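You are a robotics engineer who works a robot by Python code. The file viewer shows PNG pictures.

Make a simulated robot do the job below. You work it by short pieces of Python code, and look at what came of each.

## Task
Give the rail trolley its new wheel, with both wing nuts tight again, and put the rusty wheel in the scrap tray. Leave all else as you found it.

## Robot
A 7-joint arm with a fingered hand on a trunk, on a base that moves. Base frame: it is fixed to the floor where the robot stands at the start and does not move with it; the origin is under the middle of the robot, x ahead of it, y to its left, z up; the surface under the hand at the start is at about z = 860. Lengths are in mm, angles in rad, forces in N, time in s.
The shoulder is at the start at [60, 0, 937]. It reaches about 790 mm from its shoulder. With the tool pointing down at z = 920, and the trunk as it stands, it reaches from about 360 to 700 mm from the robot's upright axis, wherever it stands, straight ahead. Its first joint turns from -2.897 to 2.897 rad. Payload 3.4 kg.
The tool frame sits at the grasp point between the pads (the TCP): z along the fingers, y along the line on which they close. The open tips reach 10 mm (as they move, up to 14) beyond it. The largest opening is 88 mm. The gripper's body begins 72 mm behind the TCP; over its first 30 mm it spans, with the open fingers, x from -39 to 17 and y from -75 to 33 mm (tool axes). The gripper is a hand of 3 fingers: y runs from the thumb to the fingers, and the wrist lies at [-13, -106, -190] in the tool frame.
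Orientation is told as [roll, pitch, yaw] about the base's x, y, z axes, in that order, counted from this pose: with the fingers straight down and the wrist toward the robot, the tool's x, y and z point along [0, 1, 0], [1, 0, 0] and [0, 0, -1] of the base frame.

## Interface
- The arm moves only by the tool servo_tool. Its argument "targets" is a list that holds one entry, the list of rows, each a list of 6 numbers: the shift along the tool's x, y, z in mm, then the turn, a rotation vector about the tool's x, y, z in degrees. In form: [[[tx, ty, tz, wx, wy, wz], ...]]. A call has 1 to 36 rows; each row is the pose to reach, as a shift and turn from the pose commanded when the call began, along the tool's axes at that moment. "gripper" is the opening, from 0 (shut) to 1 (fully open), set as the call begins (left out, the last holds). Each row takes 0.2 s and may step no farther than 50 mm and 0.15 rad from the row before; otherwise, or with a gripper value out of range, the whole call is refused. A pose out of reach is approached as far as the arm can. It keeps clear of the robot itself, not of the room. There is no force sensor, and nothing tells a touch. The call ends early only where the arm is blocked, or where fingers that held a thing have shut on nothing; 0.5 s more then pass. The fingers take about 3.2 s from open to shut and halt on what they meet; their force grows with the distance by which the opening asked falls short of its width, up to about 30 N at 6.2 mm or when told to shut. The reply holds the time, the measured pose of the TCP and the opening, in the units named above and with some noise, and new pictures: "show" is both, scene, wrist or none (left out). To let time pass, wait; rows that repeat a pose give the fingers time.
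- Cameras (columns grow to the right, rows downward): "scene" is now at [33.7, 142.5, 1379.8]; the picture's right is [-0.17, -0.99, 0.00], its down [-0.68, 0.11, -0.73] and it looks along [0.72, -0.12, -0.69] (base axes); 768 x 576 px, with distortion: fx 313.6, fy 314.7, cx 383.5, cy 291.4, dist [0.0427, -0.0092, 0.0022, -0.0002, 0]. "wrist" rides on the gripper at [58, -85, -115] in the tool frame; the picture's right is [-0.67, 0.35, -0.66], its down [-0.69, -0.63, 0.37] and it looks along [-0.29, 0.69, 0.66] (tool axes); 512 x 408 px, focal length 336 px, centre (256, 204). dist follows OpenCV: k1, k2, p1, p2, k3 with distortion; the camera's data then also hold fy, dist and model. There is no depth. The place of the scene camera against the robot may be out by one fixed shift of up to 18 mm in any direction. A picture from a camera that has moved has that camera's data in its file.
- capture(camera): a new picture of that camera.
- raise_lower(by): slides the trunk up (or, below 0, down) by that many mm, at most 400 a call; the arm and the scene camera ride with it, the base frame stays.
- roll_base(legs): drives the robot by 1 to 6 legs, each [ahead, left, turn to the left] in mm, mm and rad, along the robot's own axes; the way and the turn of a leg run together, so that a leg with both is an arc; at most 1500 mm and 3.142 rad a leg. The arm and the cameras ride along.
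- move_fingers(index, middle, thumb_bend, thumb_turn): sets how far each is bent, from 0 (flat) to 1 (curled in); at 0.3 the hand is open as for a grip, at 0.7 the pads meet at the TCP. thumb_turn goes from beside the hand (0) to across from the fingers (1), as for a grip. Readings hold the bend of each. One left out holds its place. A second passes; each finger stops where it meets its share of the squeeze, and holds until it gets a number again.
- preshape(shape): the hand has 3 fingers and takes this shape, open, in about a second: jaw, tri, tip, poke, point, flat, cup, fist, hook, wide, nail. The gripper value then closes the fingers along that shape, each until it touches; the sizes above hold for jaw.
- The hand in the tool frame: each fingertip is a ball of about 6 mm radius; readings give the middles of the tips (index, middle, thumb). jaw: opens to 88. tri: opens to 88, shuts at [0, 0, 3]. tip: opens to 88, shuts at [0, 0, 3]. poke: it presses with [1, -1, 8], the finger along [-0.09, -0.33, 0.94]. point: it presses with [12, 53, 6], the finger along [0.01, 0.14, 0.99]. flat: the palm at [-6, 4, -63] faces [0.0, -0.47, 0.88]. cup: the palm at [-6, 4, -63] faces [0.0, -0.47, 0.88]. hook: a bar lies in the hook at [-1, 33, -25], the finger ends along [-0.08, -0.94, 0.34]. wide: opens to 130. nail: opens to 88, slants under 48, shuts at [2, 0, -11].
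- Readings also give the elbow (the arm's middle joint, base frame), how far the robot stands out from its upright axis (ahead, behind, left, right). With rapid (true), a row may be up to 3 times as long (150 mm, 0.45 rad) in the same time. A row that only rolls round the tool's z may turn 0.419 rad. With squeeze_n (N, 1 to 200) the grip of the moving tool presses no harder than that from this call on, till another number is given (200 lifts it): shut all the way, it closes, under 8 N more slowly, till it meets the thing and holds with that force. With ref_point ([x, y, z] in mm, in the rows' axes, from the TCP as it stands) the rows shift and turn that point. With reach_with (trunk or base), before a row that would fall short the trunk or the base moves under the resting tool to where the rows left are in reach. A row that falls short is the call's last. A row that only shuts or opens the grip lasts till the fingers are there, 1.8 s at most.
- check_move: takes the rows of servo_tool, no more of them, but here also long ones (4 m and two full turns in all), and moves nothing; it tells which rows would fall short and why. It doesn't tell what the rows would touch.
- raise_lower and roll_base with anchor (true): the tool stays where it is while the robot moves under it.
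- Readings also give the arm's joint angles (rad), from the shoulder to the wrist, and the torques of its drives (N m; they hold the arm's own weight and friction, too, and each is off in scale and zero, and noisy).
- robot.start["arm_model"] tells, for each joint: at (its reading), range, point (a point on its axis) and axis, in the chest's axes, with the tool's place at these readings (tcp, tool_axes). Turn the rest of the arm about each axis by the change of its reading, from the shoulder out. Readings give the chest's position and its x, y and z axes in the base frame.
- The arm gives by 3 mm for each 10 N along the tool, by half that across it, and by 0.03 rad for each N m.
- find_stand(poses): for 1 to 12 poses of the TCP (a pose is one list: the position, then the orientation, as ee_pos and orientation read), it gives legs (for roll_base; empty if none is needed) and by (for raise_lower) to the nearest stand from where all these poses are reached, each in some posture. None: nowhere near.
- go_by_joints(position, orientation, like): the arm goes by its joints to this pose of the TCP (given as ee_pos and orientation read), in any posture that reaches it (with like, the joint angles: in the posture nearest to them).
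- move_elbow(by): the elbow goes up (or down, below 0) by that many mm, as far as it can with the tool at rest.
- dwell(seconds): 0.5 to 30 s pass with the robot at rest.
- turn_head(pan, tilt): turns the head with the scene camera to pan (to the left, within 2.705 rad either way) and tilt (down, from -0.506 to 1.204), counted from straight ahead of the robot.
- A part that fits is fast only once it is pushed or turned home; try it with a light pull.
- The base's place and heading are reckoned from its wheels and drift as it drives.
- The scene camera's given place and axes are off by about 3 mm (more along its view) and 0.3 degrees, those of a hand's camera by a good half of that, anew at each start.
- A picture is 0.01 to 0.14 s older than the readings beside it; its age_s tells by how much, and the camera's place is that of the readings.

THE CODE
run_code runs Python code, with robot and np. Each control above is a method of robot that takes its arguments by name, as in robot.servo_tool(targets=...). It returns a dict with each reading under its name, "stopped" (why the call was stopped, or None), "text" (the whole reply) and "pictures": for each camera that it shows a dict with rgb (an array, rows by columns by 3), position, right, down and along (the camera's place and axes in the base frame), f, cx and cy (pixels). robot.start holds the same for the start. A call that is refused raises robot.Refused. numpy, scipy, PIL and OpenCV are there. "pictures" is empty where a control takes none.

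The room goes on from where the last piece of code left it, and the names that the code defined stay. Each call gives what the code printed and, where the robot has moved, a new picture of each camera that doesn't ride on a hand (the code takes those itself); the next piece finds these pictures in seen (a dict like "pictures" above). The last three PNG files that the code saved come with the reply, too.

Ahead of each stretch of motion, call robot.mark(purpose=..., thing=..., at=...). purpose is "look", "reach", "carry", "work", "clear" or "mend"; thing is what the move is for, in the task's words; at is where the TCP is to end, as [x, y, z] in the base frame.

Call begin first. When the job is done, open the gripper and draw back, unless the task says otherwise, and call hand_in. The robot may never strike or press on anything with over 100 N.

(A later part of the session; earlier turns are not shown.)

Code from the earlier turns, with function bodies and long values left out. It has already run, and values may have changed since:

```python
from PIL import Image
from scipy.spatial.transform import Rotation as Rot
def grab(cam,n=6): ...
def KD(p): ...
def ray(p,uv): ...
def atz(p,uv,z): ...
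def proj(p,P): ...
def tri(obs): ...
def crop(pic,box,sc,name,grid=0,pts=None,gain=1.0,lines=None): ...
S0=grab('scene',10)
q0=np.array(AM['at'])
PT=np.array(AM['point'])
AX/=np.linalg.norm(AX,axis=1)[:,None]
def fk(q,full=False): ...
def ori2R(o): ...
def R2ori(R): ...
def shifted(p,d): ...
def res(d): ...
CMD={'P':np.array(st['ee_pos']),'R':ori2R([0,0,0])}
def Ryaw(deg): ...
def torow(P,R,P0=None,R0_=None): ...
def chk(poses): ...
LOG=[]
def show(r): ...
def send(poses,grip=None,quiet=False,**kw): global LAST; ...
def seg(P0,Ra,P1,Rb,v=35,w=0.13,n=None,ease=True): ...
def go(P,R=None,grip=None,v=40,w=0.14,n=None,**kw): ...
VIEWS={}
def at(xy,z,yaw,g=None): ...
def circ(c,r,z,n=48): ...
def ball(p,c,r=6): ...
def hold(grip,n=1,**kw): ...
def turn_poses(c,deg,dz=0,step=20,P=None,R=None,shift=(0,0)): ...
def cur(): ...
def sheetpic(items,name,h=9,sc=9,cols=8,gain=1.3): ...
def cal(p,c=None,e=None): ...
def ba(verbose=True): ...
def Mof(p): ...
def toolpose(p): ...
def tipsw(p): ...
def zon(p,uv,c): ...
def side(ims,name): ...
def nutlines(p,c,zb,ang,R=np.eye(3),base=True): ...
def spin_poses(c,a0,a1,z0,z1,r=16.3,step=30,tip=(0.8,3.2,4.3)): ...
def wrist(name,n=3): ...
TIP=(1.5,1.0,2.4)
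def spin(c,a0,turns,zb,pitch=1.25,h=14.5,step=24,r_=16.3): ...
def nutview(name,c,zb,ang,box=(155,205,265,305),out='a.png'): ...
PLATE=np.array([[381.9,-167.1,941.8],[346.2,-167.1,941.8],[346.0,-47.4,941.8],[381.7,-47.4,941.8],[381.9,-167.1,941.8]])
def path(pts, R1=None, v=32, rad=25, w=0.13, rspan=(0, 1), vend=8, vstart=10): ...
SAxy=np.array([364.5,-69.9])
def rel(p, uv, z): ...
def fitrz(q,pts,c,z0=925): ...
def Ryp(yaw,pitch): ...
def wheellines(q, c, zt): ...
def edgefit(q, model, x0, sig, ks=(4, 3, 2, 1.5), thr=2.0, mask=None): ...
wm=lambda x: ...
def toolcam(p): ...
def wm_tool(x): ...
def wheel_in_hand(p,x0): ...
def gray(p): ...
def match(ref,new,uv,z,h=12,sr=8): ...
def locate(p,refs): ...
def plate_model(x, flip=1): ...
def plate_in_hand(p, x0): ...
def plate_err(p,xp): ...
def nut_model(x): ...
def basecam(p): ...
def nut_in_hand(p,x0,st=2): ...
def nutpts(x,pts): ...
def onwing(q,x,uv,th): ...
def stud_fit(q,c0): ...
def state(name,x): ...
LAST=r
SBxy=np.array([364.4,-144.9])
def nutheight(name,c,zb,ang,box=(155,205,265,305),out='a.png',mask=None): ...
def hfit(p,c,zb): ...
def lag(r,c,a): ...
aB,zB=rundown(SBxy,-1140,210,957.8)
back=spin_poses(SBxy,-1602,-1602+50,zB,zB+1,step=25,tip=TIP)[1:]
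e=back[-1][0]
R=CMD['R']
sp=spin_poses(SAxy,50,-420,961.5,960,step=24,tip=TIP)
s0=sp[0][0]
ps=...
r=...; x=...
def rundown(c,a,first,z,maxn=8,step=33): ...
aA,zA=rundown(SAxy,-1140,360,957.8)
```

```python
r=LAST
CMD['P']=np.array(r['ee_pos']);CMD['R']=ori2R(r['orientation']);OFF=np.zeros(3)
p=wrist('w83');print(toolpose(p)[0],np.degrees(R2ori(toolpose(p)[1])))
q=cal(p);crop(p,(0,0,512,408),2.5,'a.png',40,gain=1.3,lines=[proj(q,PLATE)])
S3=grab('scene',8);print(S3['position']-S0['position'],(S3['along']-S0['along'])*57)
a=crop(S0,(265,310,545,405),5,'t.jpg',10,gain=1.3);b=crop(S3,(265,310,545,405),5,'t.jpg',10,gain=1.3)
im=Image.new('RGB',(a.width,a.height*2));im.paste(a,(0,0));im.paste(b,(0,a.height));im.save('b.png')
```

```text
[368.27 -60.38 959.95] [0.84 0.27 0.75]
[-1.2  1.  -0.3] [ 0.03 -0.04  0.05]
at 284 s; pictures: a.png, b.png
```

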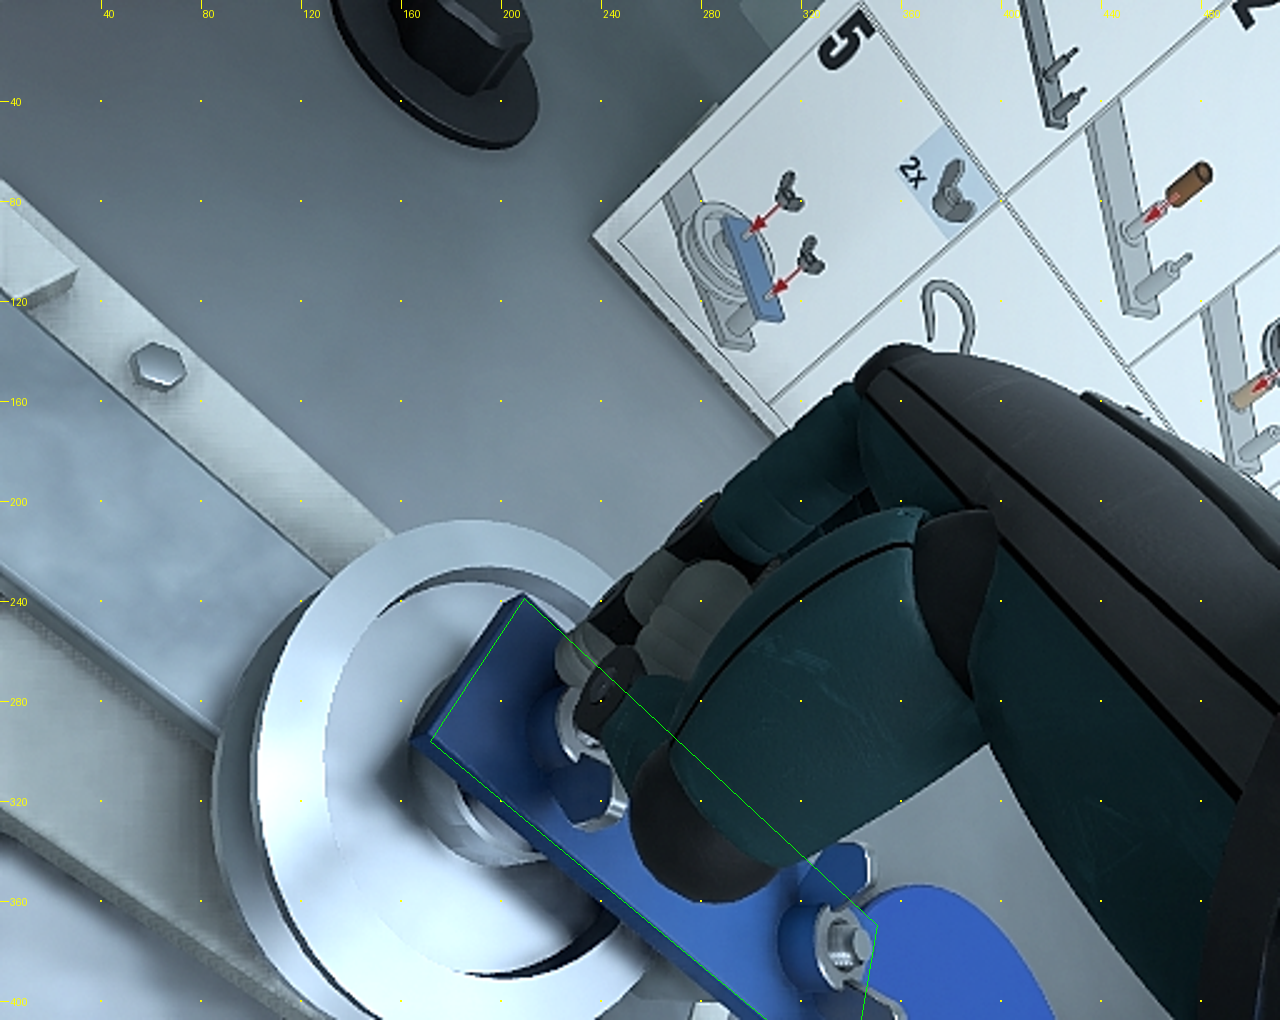

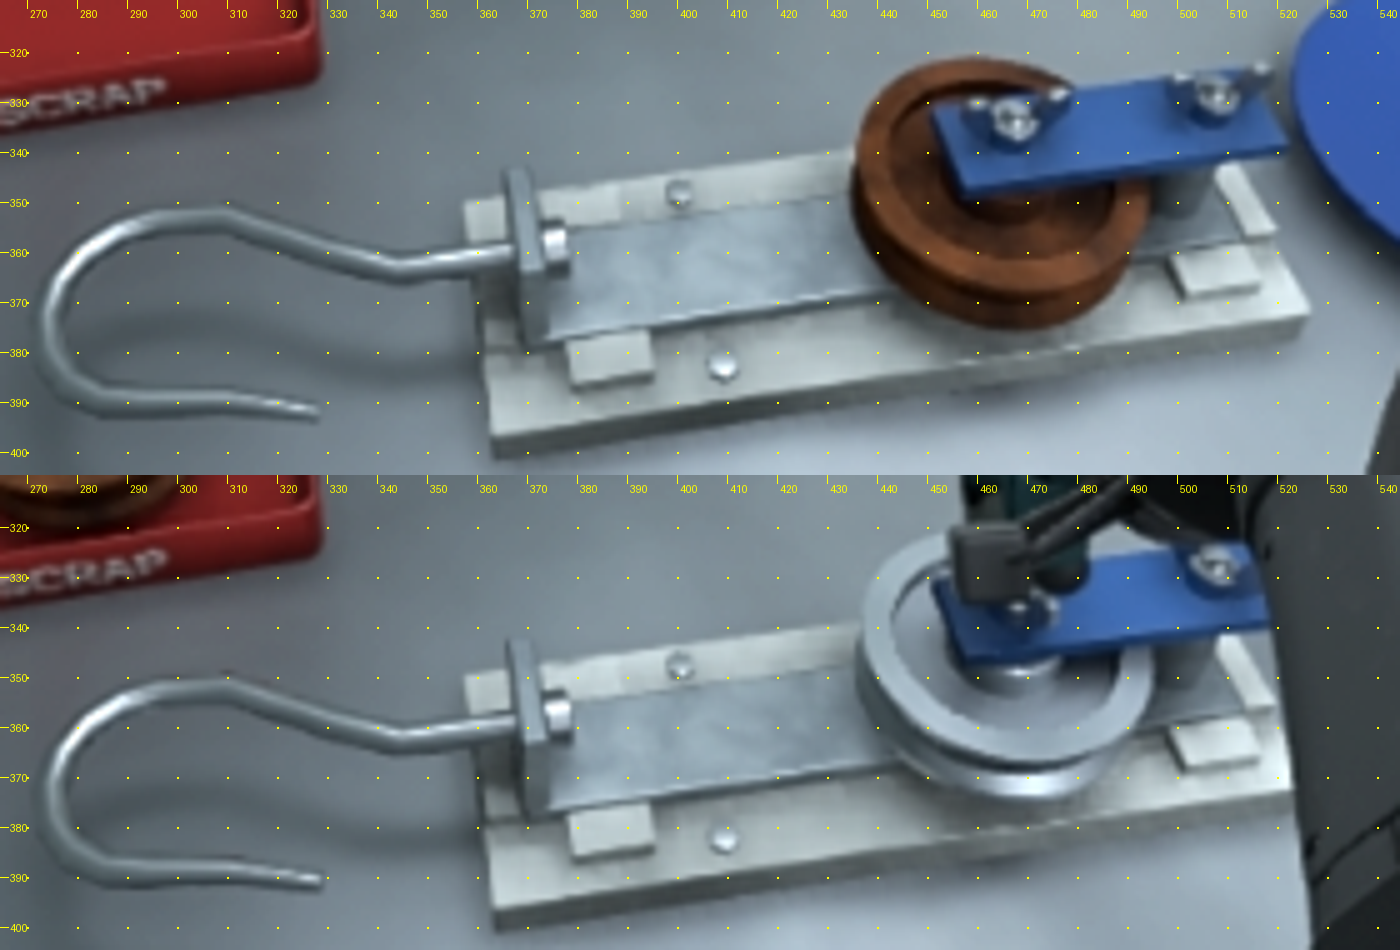

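```python
robot.mark(purpose='reach',thing='left wing nut',at=[367,-69,952])
P,R=cur();P1=P+[0,3,28];R1=Ryaw(0)
r=send([(P+[0,3,2],R),(P+[0,4,14],R1),(P1,R1)]+turn_poses(P1,-72,0,step=8,P=P1,R=R1,shift=(np.array([367,-69.3])-P1[:2])))
r=robot.preshape(shape='jaw');LAST=r
r=go([367,-69.3,967],grip=0.45,n=5)
def nutfit(name,c,ang,out='a.png',box=(170,215,280,325),mask=[(180,330),(195,298),(260,290),(300,330),(240,370)]):
    p=wrist(name);q=cal(p)
    best=min((edgefit(q,nut_model,[c[0]+dx,c[1]+dy,942,0,0,ang+da],np.array([3,3,.02,.05,.05,15]),ks=(3,2,1.5,1.5),mask=mask) for dx,dy in((0,0),(1.3,0),(-1.3,0),(0,1.3),(0,-1.3)) for da in (-7,0,7)),key=lambda t:t[2]/t[1]**2);x=best[0];print('nut',best,'rel',x[:3]-toolpose(p)[0])
    side([crop(p,box,7,'t.jpg',10,gain=1.5),crop(p,box,7,'t.jpg',10,gain=1.5,lines=[proj(q,L) for L in nut_model(x)])],out);return x,x[:3]-toolpose(p)[0]
xA,relA=nutfit('w84',SAxy,18)
```

```text
t 287.5 pos [366.6, -68.7, 987.4] ori [  0.11   0.   -72.02] open 0.0 stop None | cmd [367.  -69.3 987. ] [  0.   0. -72.]
t 290.2 pos [366.2, -68.6, 967.1] ori [  0.11   0.   -72.02] open 38.3 stop None | cmd [367.  -69.3 967. ] [  0.   0. -72.]
nut (array([364.03, -71.24, 942.  ,  -0.01,   0.  ,  17.74]), 123, 0.27579547431737317) rel [ -1.49  -2.87 -25.23]
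at 290 s; pictures: scene, a.png
```

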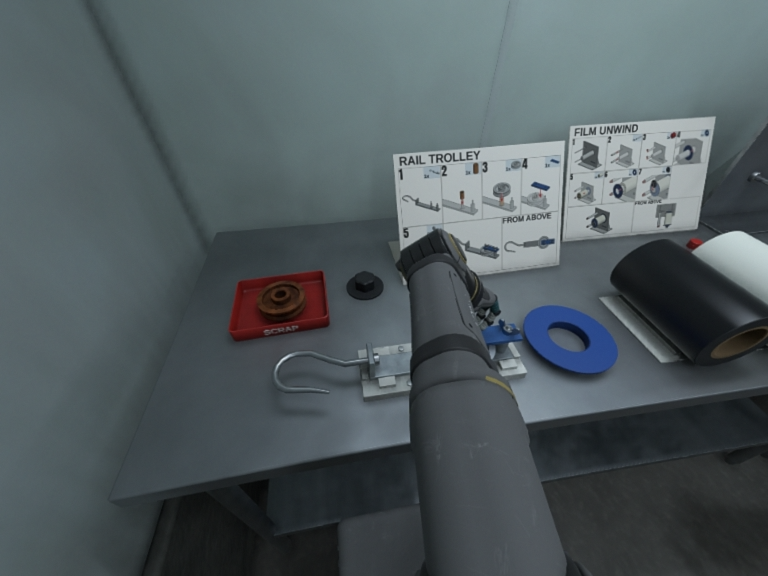

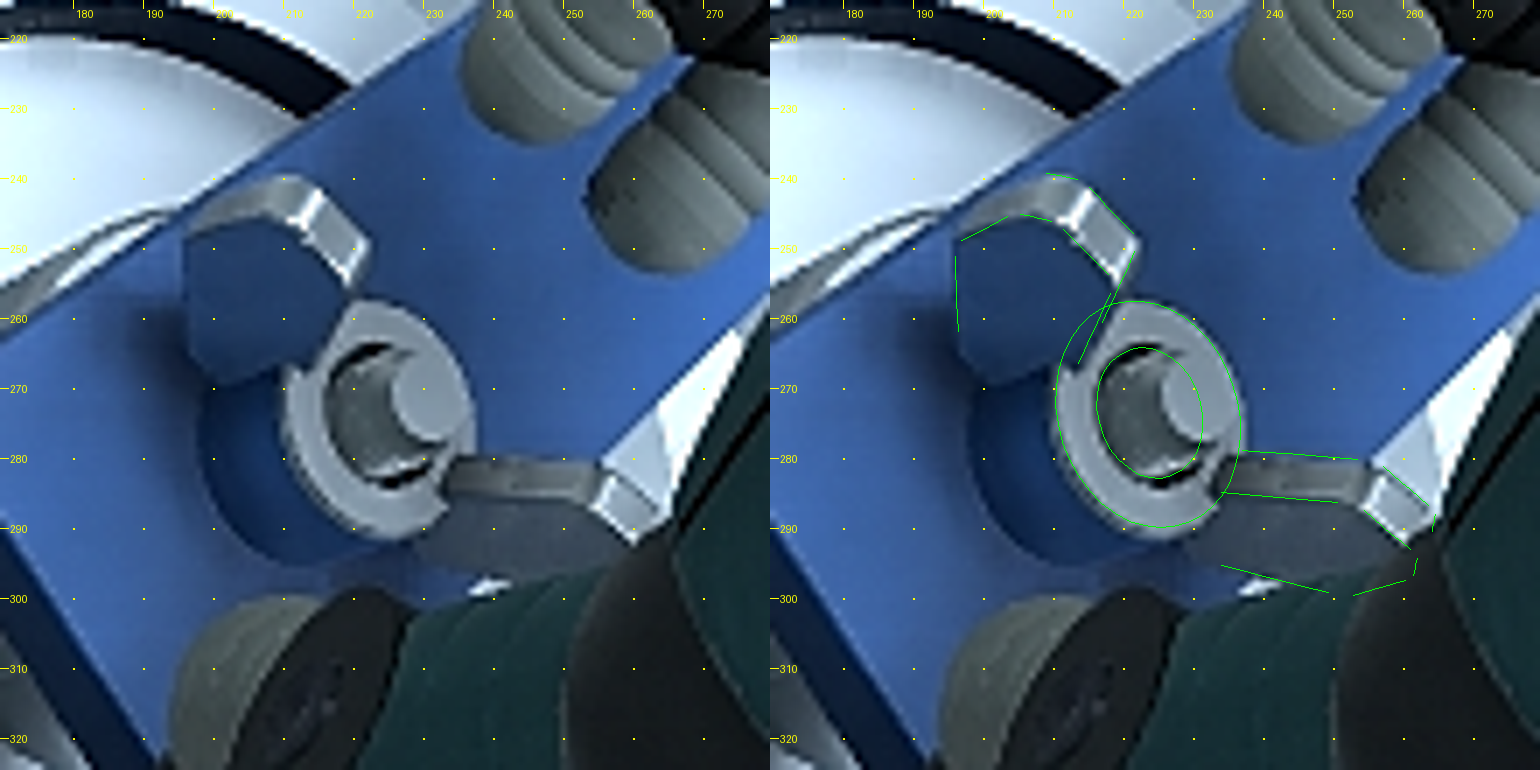

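```python
cA=CMD['P'][:2]+[-1.4,-2.2]
P,R=at(cA,952.5,-72,g=np.array([-3.8,0,0]))
r=go(P,R,n=3);t0=np.array(r['joint torques']);print(t0)
r=hold(0.0,squeeze_n=200);print(r['fingertips'],r['joint torques']);t1=np.array(r['joint torques'])
robot.mark(purpose='work',thing='left wing nut',at=[369,-73,952.5])
r=send(turn_poses(cA,-30,0,step=5));print(r['fingertips'],r['joint torques'])
p=wrist('w85');q=cal(p);box=(180,215,290,325)
side([crop(p,box,6,'t.jpg',10,gain=1.5),crop(p,box,6,'t.jpg',10,gain=1.5,lines=nutlines(q,SAxy,942,17.7))],'a.png')
```

```text
t 291.5 pos [368.3, -70.4, 953.5] ori [  0.11   0.   -72.02] open 38.7 stop None | cmd [369.21 -70.33 952.5 ] [  0.   0. -72.]
[-0.08 -0.54 -1.24 -4.93 -0.46 -0.09  0.12]
t 293.6 pos [369.8, -68.4, 952.0] ori [  0.23   0.   -71.85] open 6.8 stop None | cmd [369.21 -70.33 952.5 ] [  0.   0. -72.]
[[3.7, 5.7, 2.1], [-9.7, 11.3, 3.5], [4.8, -4.6, 0.9]] [0.03, -1.84, -2.17, -4.07, -0.55, 0.7, 0.01]
t 295.5 pos [372.4, -70.0, 952.1] ori [   0.29   -0.29 -101.3 ] open 4.4 stop None | cmd [369.32 -72.29 952.5 ] [   0.    0. -102.]
[[5.7, 2.0, 0.9], [-13.6, 10.9, 3.9], [0.6, -8.1, 1.0]] [1.65, -1.42, -3.2, -2.3, -1.06, 1.48, 0.18]
at 296 s; pictures: scene, a.png
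```

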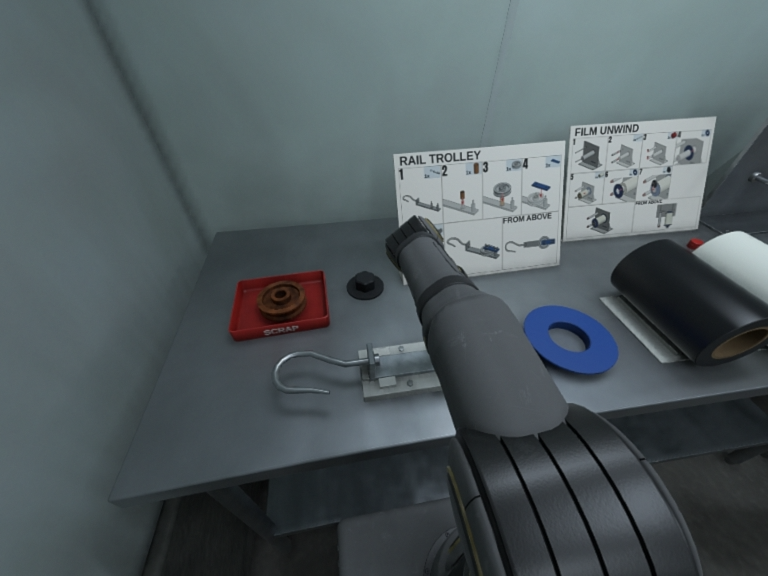

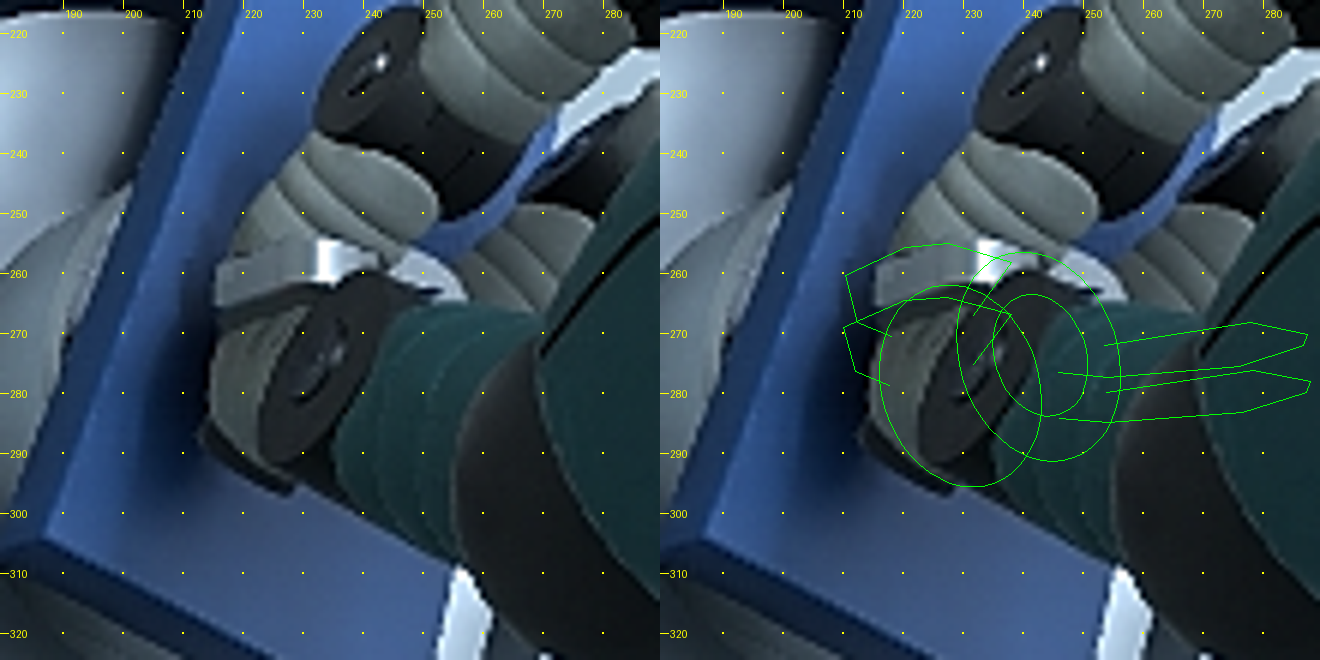

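```python
tl=np.array(r['joint torques']);ql=np.array(r['joint angles'])
robot.mark(purpose='clear',thing='left wing nut',at=[369,-72,985])
r=hold(0.45);tf=np.array(r['joint torques'])
def wrench(q_,dt,pt):
    R=np.eye(3);t=np.zeros(3);J=[]
    for i in range(7):
        o=R@PT[i]+t+[0,0,937];a=R@AX[i];J.append(np.r_[np.cross(a,(np.array(pt)-o)/1000),a[2]])
        Ri=Rot.from_rotvec(AX[i]*(q_[i]-q0[i])).as_matrix();t=R@(PT[i]-Ri@PT[i])+t;R=R@Ri
    w=1/np.array([.4,.5,.4,.4,.12,.1,.04]);return np.linalg.lstsq(np.array(J)*w[:,None],dt*w,rcond=None)[0]
print('grip A',wrench(ql,tl-tf,[364.5,-70,949]))
for c_,r_ in LOG:
    if r_['joint torques'][5]>3: print('poke B',wrench(np.array(r_['joint angles']),np.array(r_['joint torques'])-[0,-2.2,-0.8,-5.1,0.2,-0.3,0.05],[364.4,-145,955]))
robot.mark(purpose='reach',thing='right wing nut',at=[368,-144,952.5])
P,R=cur()
ps=[(P+[0,0,8],R),(P+[0,0,24],R)];save=dict(CMD);CMD['P']=P+[0,0,24]
ps+=path([P+[0,-3,33],[368.5,-144.7,985],[368.5,-144.7,967]],-63,rspan=(0,0.8),rad=12,vend=5);CMD.update(save)
r=send(ps)
xB,relB=nutfit('w86',SBxy+[0,-1],27)
```

```text
t 297.4 pos [368.2, -73.6, 953.6] ori [   0.17   -0.17 -101.87] open 40.0 stop None | cmd [369.32 -72.29 952.5 ] [   0.    0. -102.]
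grip A [-5.49 -4.62 -1.25 -0.28]
poke B [-8.31 13.37 -3.03 -0.27]
t 299.9 pos [369.1, -143.6, 967.9] ori [ -0.06   0.06 -63.03] open 40.0 stop None | cmd [ 368.5 -144.7  967. ] [  0.   0. -63.]
nut (array([ 364.55, -146.6 ,  942.  ,   -0.02,   -0.01,   35.32]), 121, 0.38189918032381925) rel [ -3.85  -1.91 -26.57]
at 300 s; pictures: scene, a.png
```

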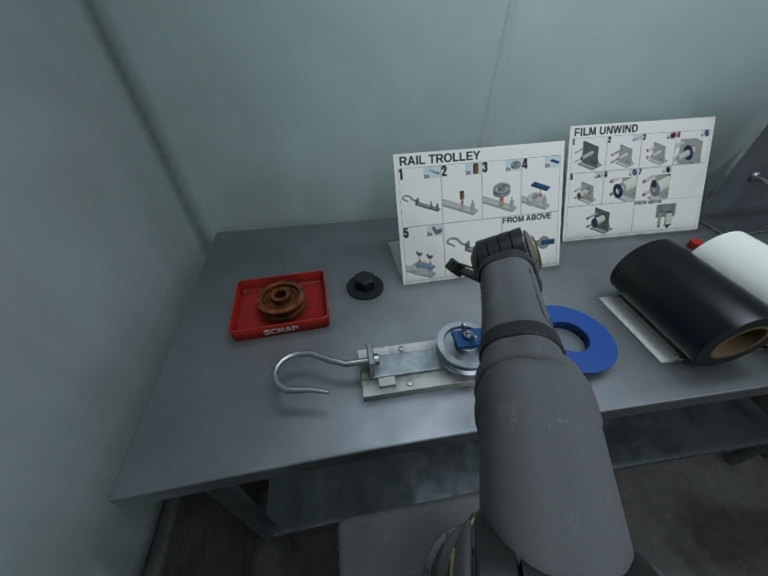

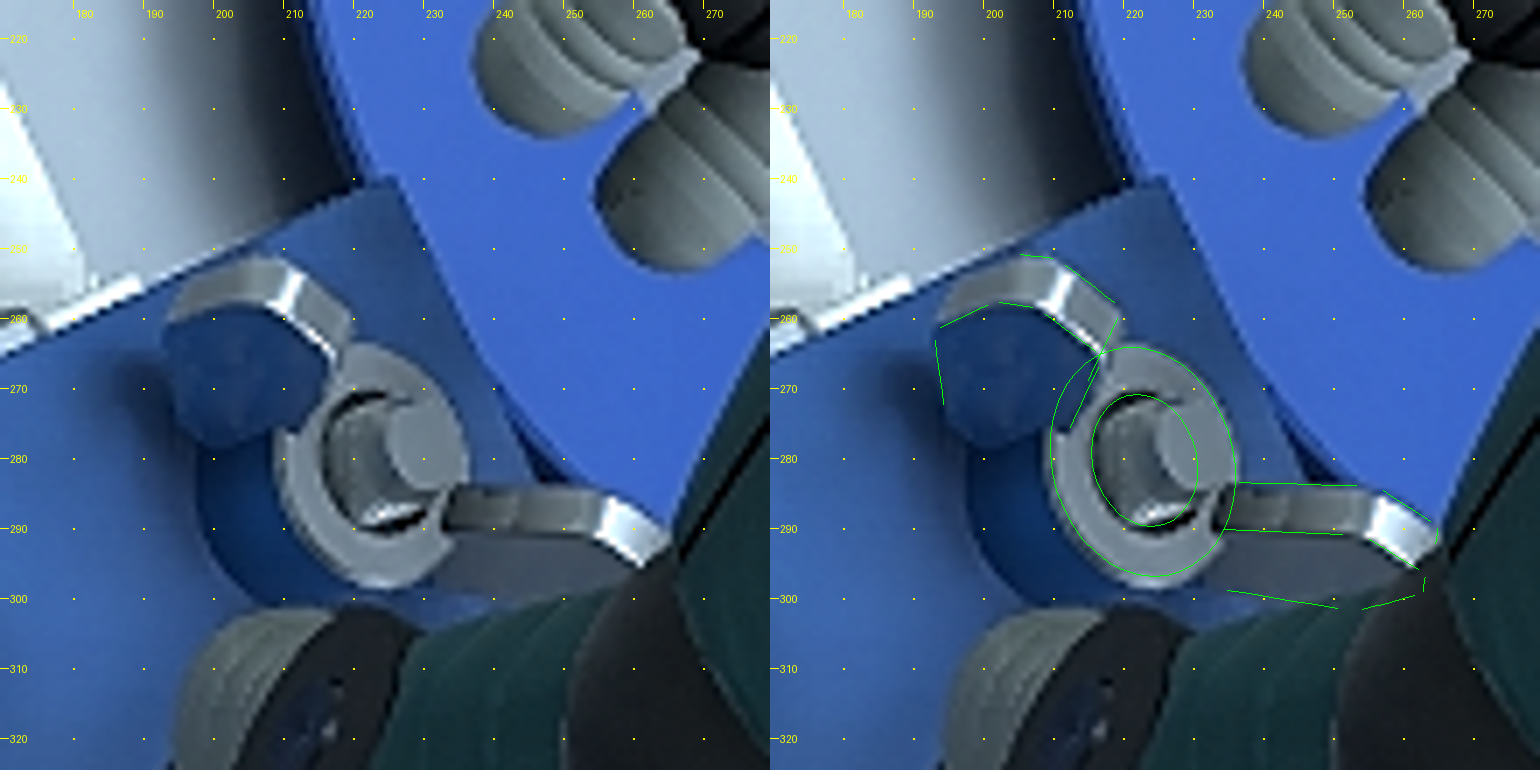

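```python
cB=np.array([364.7,-145.3])
P,R=at(cB,952.2,-58,g=np.array([-3.8,0,0]))
r=go(P,R,n=3)
r=hold(0.0,squeeze_n=200);print(r['fingertips'],r['joint torques'])
robot.mark(purpose='work',thing='right wing nut',at=[368.5,-145.5,952.2])
r=send(turn_poses(cB,-36,0,step=5));print(r['fingertips'],r['joint torques']);tl=np.array(r['joint torques']);ql=np.array(r['joint angles'])
p=wrist('w87');q=cal(p);box=(180,215,290,325)
side([crop(p,box,6,'t.jpg',10,gain=1.5),crop(p,box,6,'t.jpg',10,gain=1.5,lines=nutlines(q,[364.5,-145.5],942,35.3))],'a.png')
```

```text
t 300.9 pos [367.5, -142.0, 952.7] ori [ -0.06   0.   -57.87] open 40.0 stop None | cmd [ 367.92 -143.29  952.2 ] [  0.   0. -58.]
t 303.0 pos [368.4, -142.5, 953.2] ori [  0.06  -0.11 -57.87] open 4.1 stop None | cmd [ 367.92 -143.29  952.2 ] [  0.   0. -58.]
[[5.4, 5.2, 2.4], [-9.2, 11.5, 2.7], [5.1, -5.0, 1.3]] [0.25, -2.41, -1.29, -4.26, -0.39, 0.71, -0.04]
t 305.5 pos [370.8, -143.2, 953.7] ori [  0.29  -0.11 -93.74] open 3.9 stop None | cmd [ 368.49 -145.57  952.2 ] [  0.   0. -94.]
[[5.0, -0.1, 1.1], [-10.4, 12.5, 3.7], [-1.7, -8.5, 1.1]] [1.07, -2.1, -2.29, -1.64, -0.67, 1.92, -0.12]
at 305 s; pictures: scene, a.png
```

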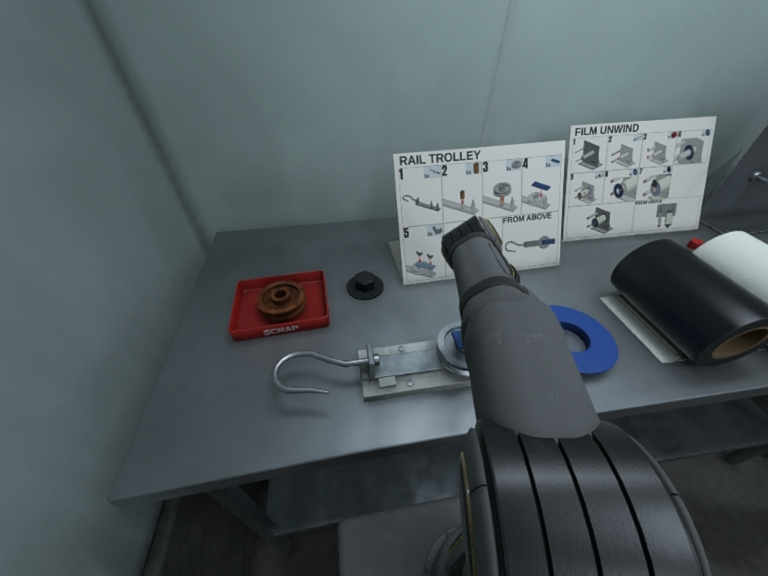

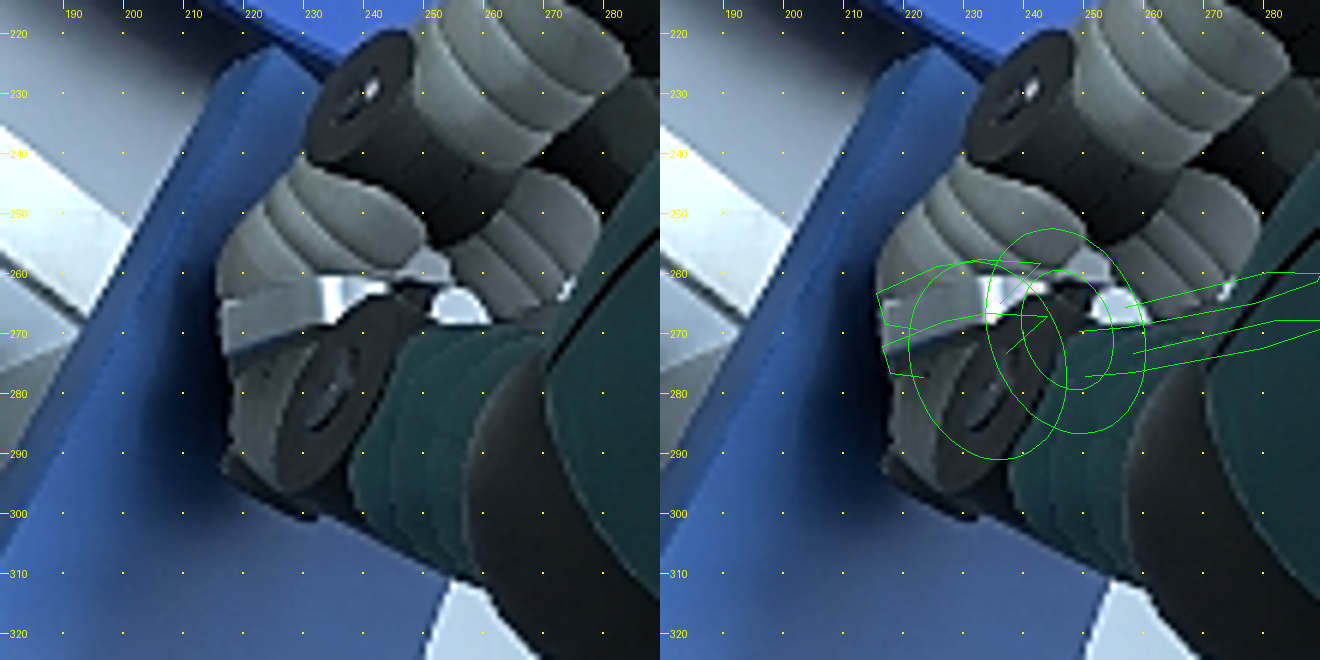

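```python
robot.mark(purpose='clear',thing='right wing nut',at=[385,-150,1075])
r=hold(0.5);tf=np.array(r['joint torques']);print('grip B',wrench(ql,tl-tf,[364.5,-145.3,949]))
P,R=cur()
ps=[(P+[0,0,8],R),(P+[0,0,26],R)];save=dict(CMD);CMD['P']=P+[0,0,26]
ps+=path([[372,-150,1075]],0,vend=4);CMD.update(save)
r=send(ps[:2]);r=send(ps[2:],grip=1.0)
p=wrist('w88');crop(p,(0,150,260,408),4.5,'a.png',0,gain=1.2)
for k,c in (('w2',SBxy),('w86',[364.5,-146.5]),('w18',SAxy),('w84',[364,-71.2])): print(k,hfit(VIEWS[k],c,942.3))
S4=grab('scene',8)
a=crop(S0,(220,210,640,410),3.3,'t.jpg',0,gain=1.3);b=crop(S4,(220,210,640,410),3.3,'t.jpg',0,gain=1.3)
im=Image.new('RGB',(a.width,a.height*2));im.paste(a,(0,0));im.paste(b,(0,a.height));im.save('b.png')
```

```text
t 307.0 pos [366.9, -144.9, 952.7] ori [  0.11  -0.11 -94.02] open 44.0 stop None | cmd [ 368.49 -145.57  952.2 ] [  0.   0. -94.]
grip B [-8.63 -0.67 -1.35 -0.07]
t 308.0 pos [368.5, -145.6, 979.6] ori [  0.11  -0.06 -93.91] open 44.2 stop None | cmd [ 368.49 -145.57  978.2 ] [  0.   0. -94.]
t 311.2 pos [371.6, -148.9, 1074.9] ori [-0.23 -0.17 -0.06] open 81.8 stop None | cmd [ 372. -150. 1075.] [ 0.  0. -0.]
w2 (array([ 363.59, -143.95,  942.69]), 77, 0.28032671637893136)
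w86 (array([ 364.36, -146.37,  942.38]), 88, 0.4549437117296772)
w18 (array([365.14, -70.12, 943.  ]), 82, 0.2760145699866313)
w84 (array([363.9 , -70.86, 942.59]), 93, 0.39566561360786134)
at 311 s; pictures: scene, a.png, b.png
```

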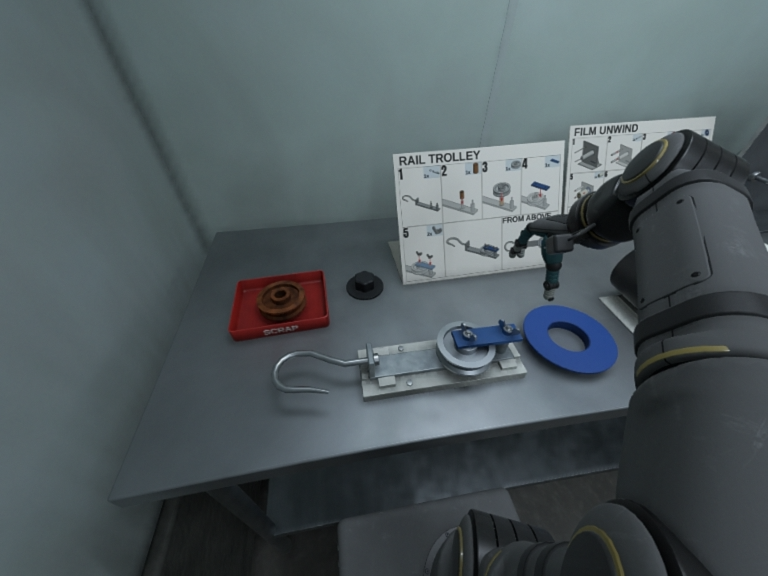

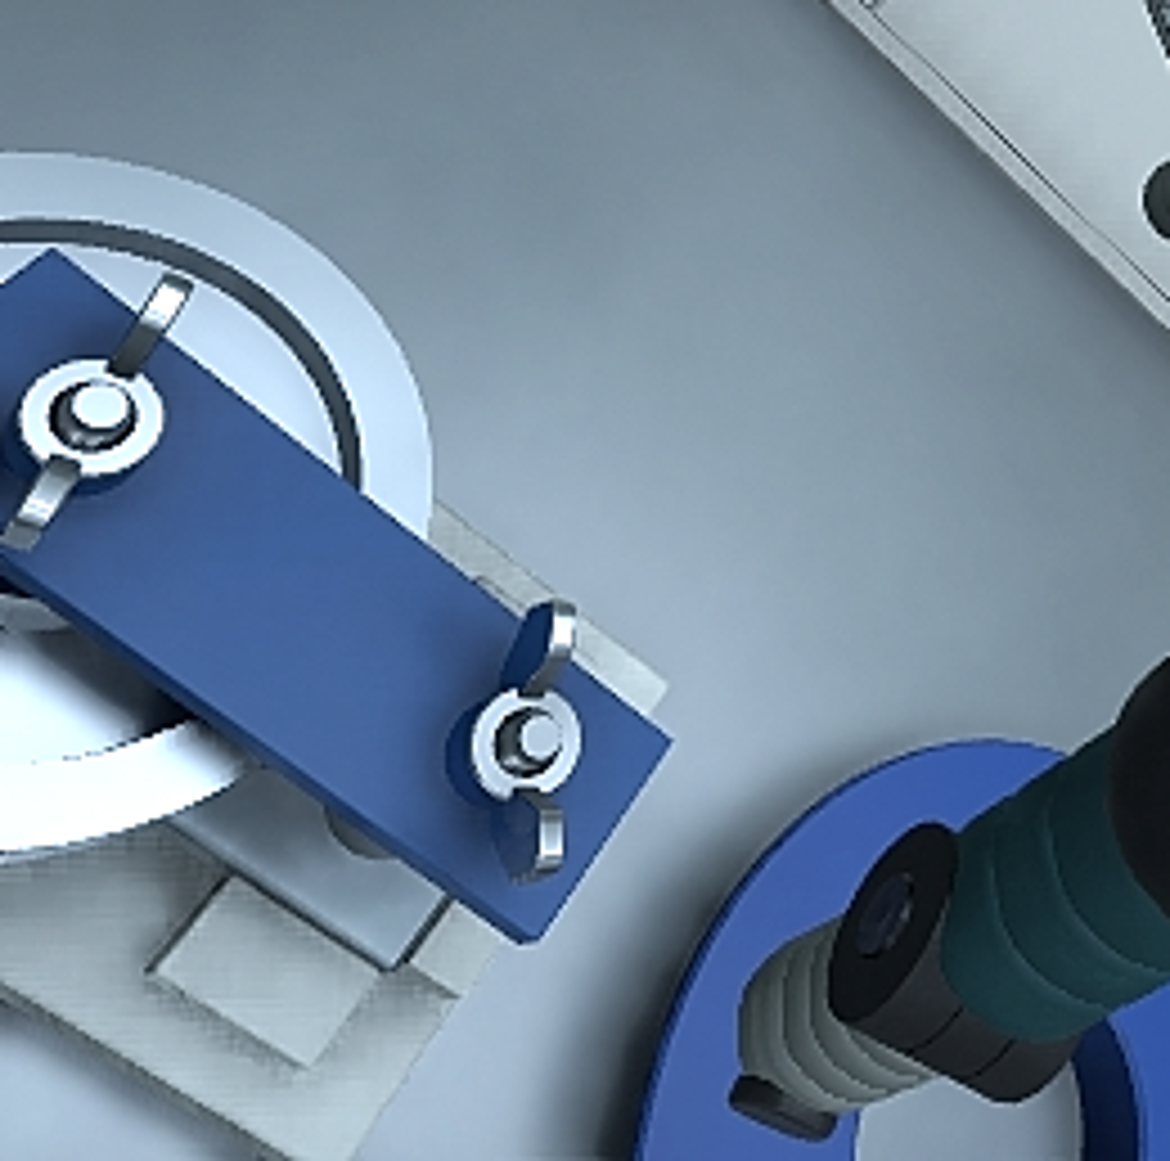

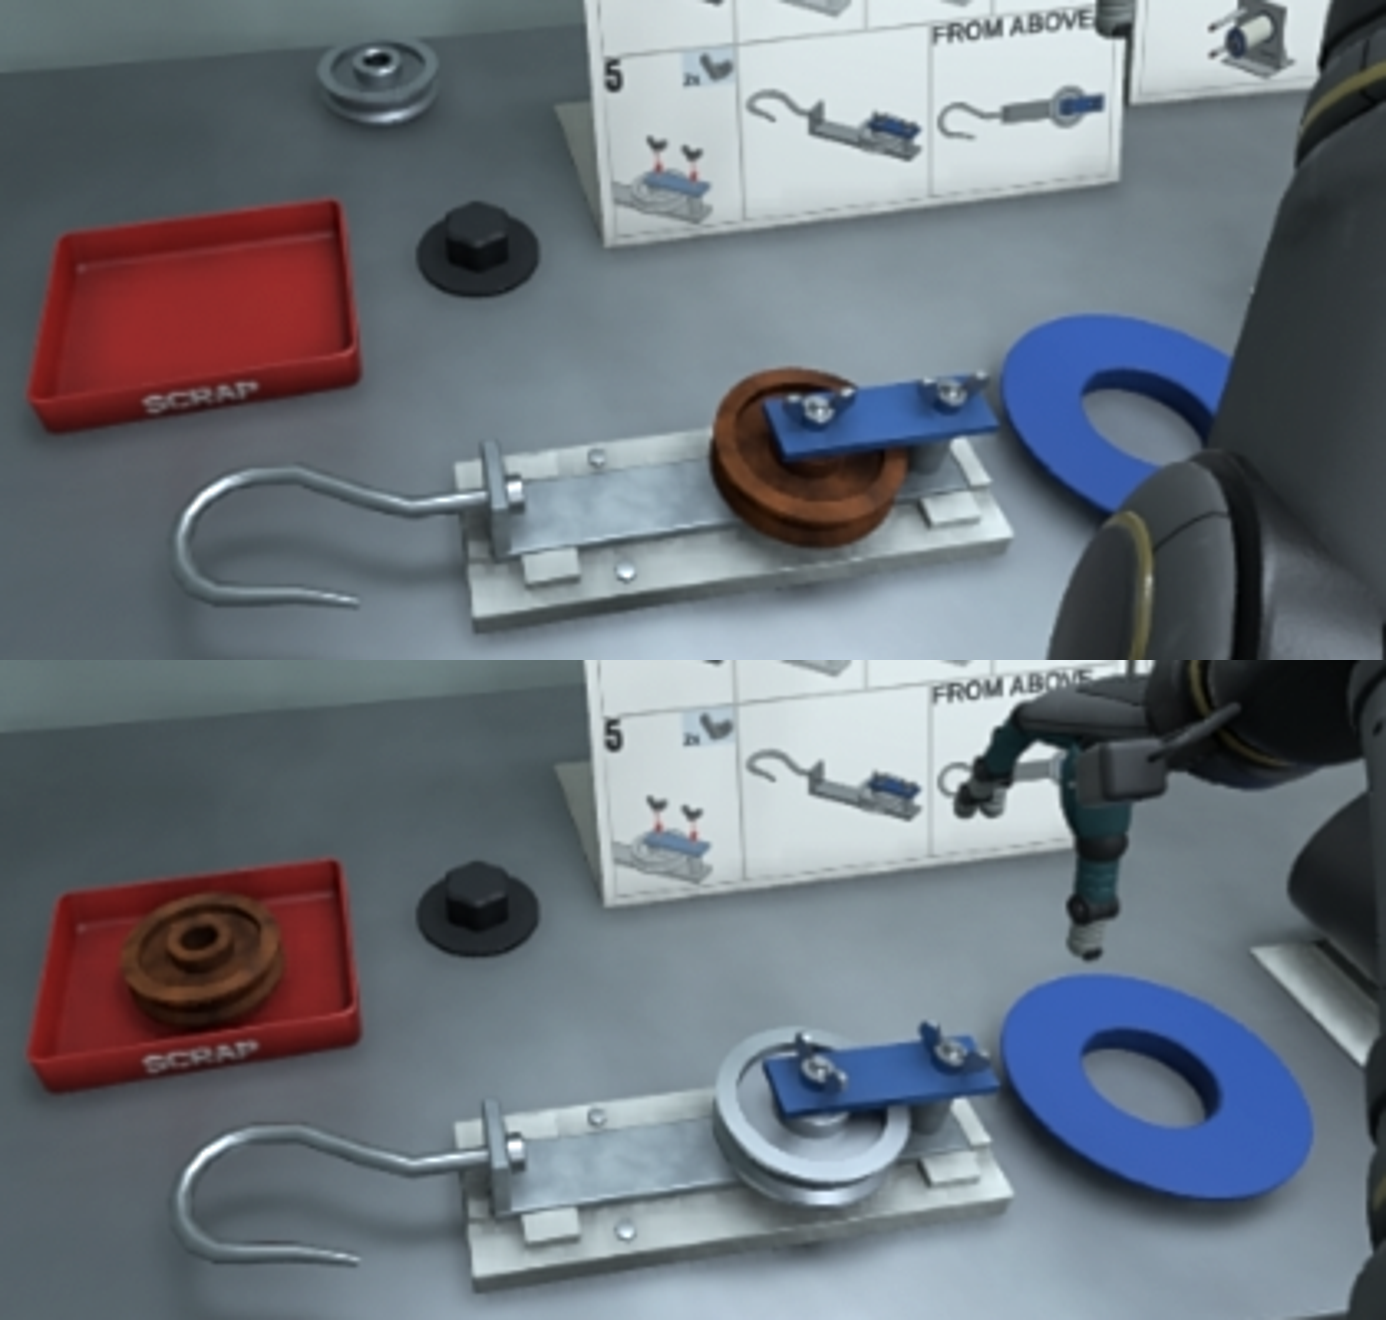

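Request:
hand_in()

```text
Handed in.
```

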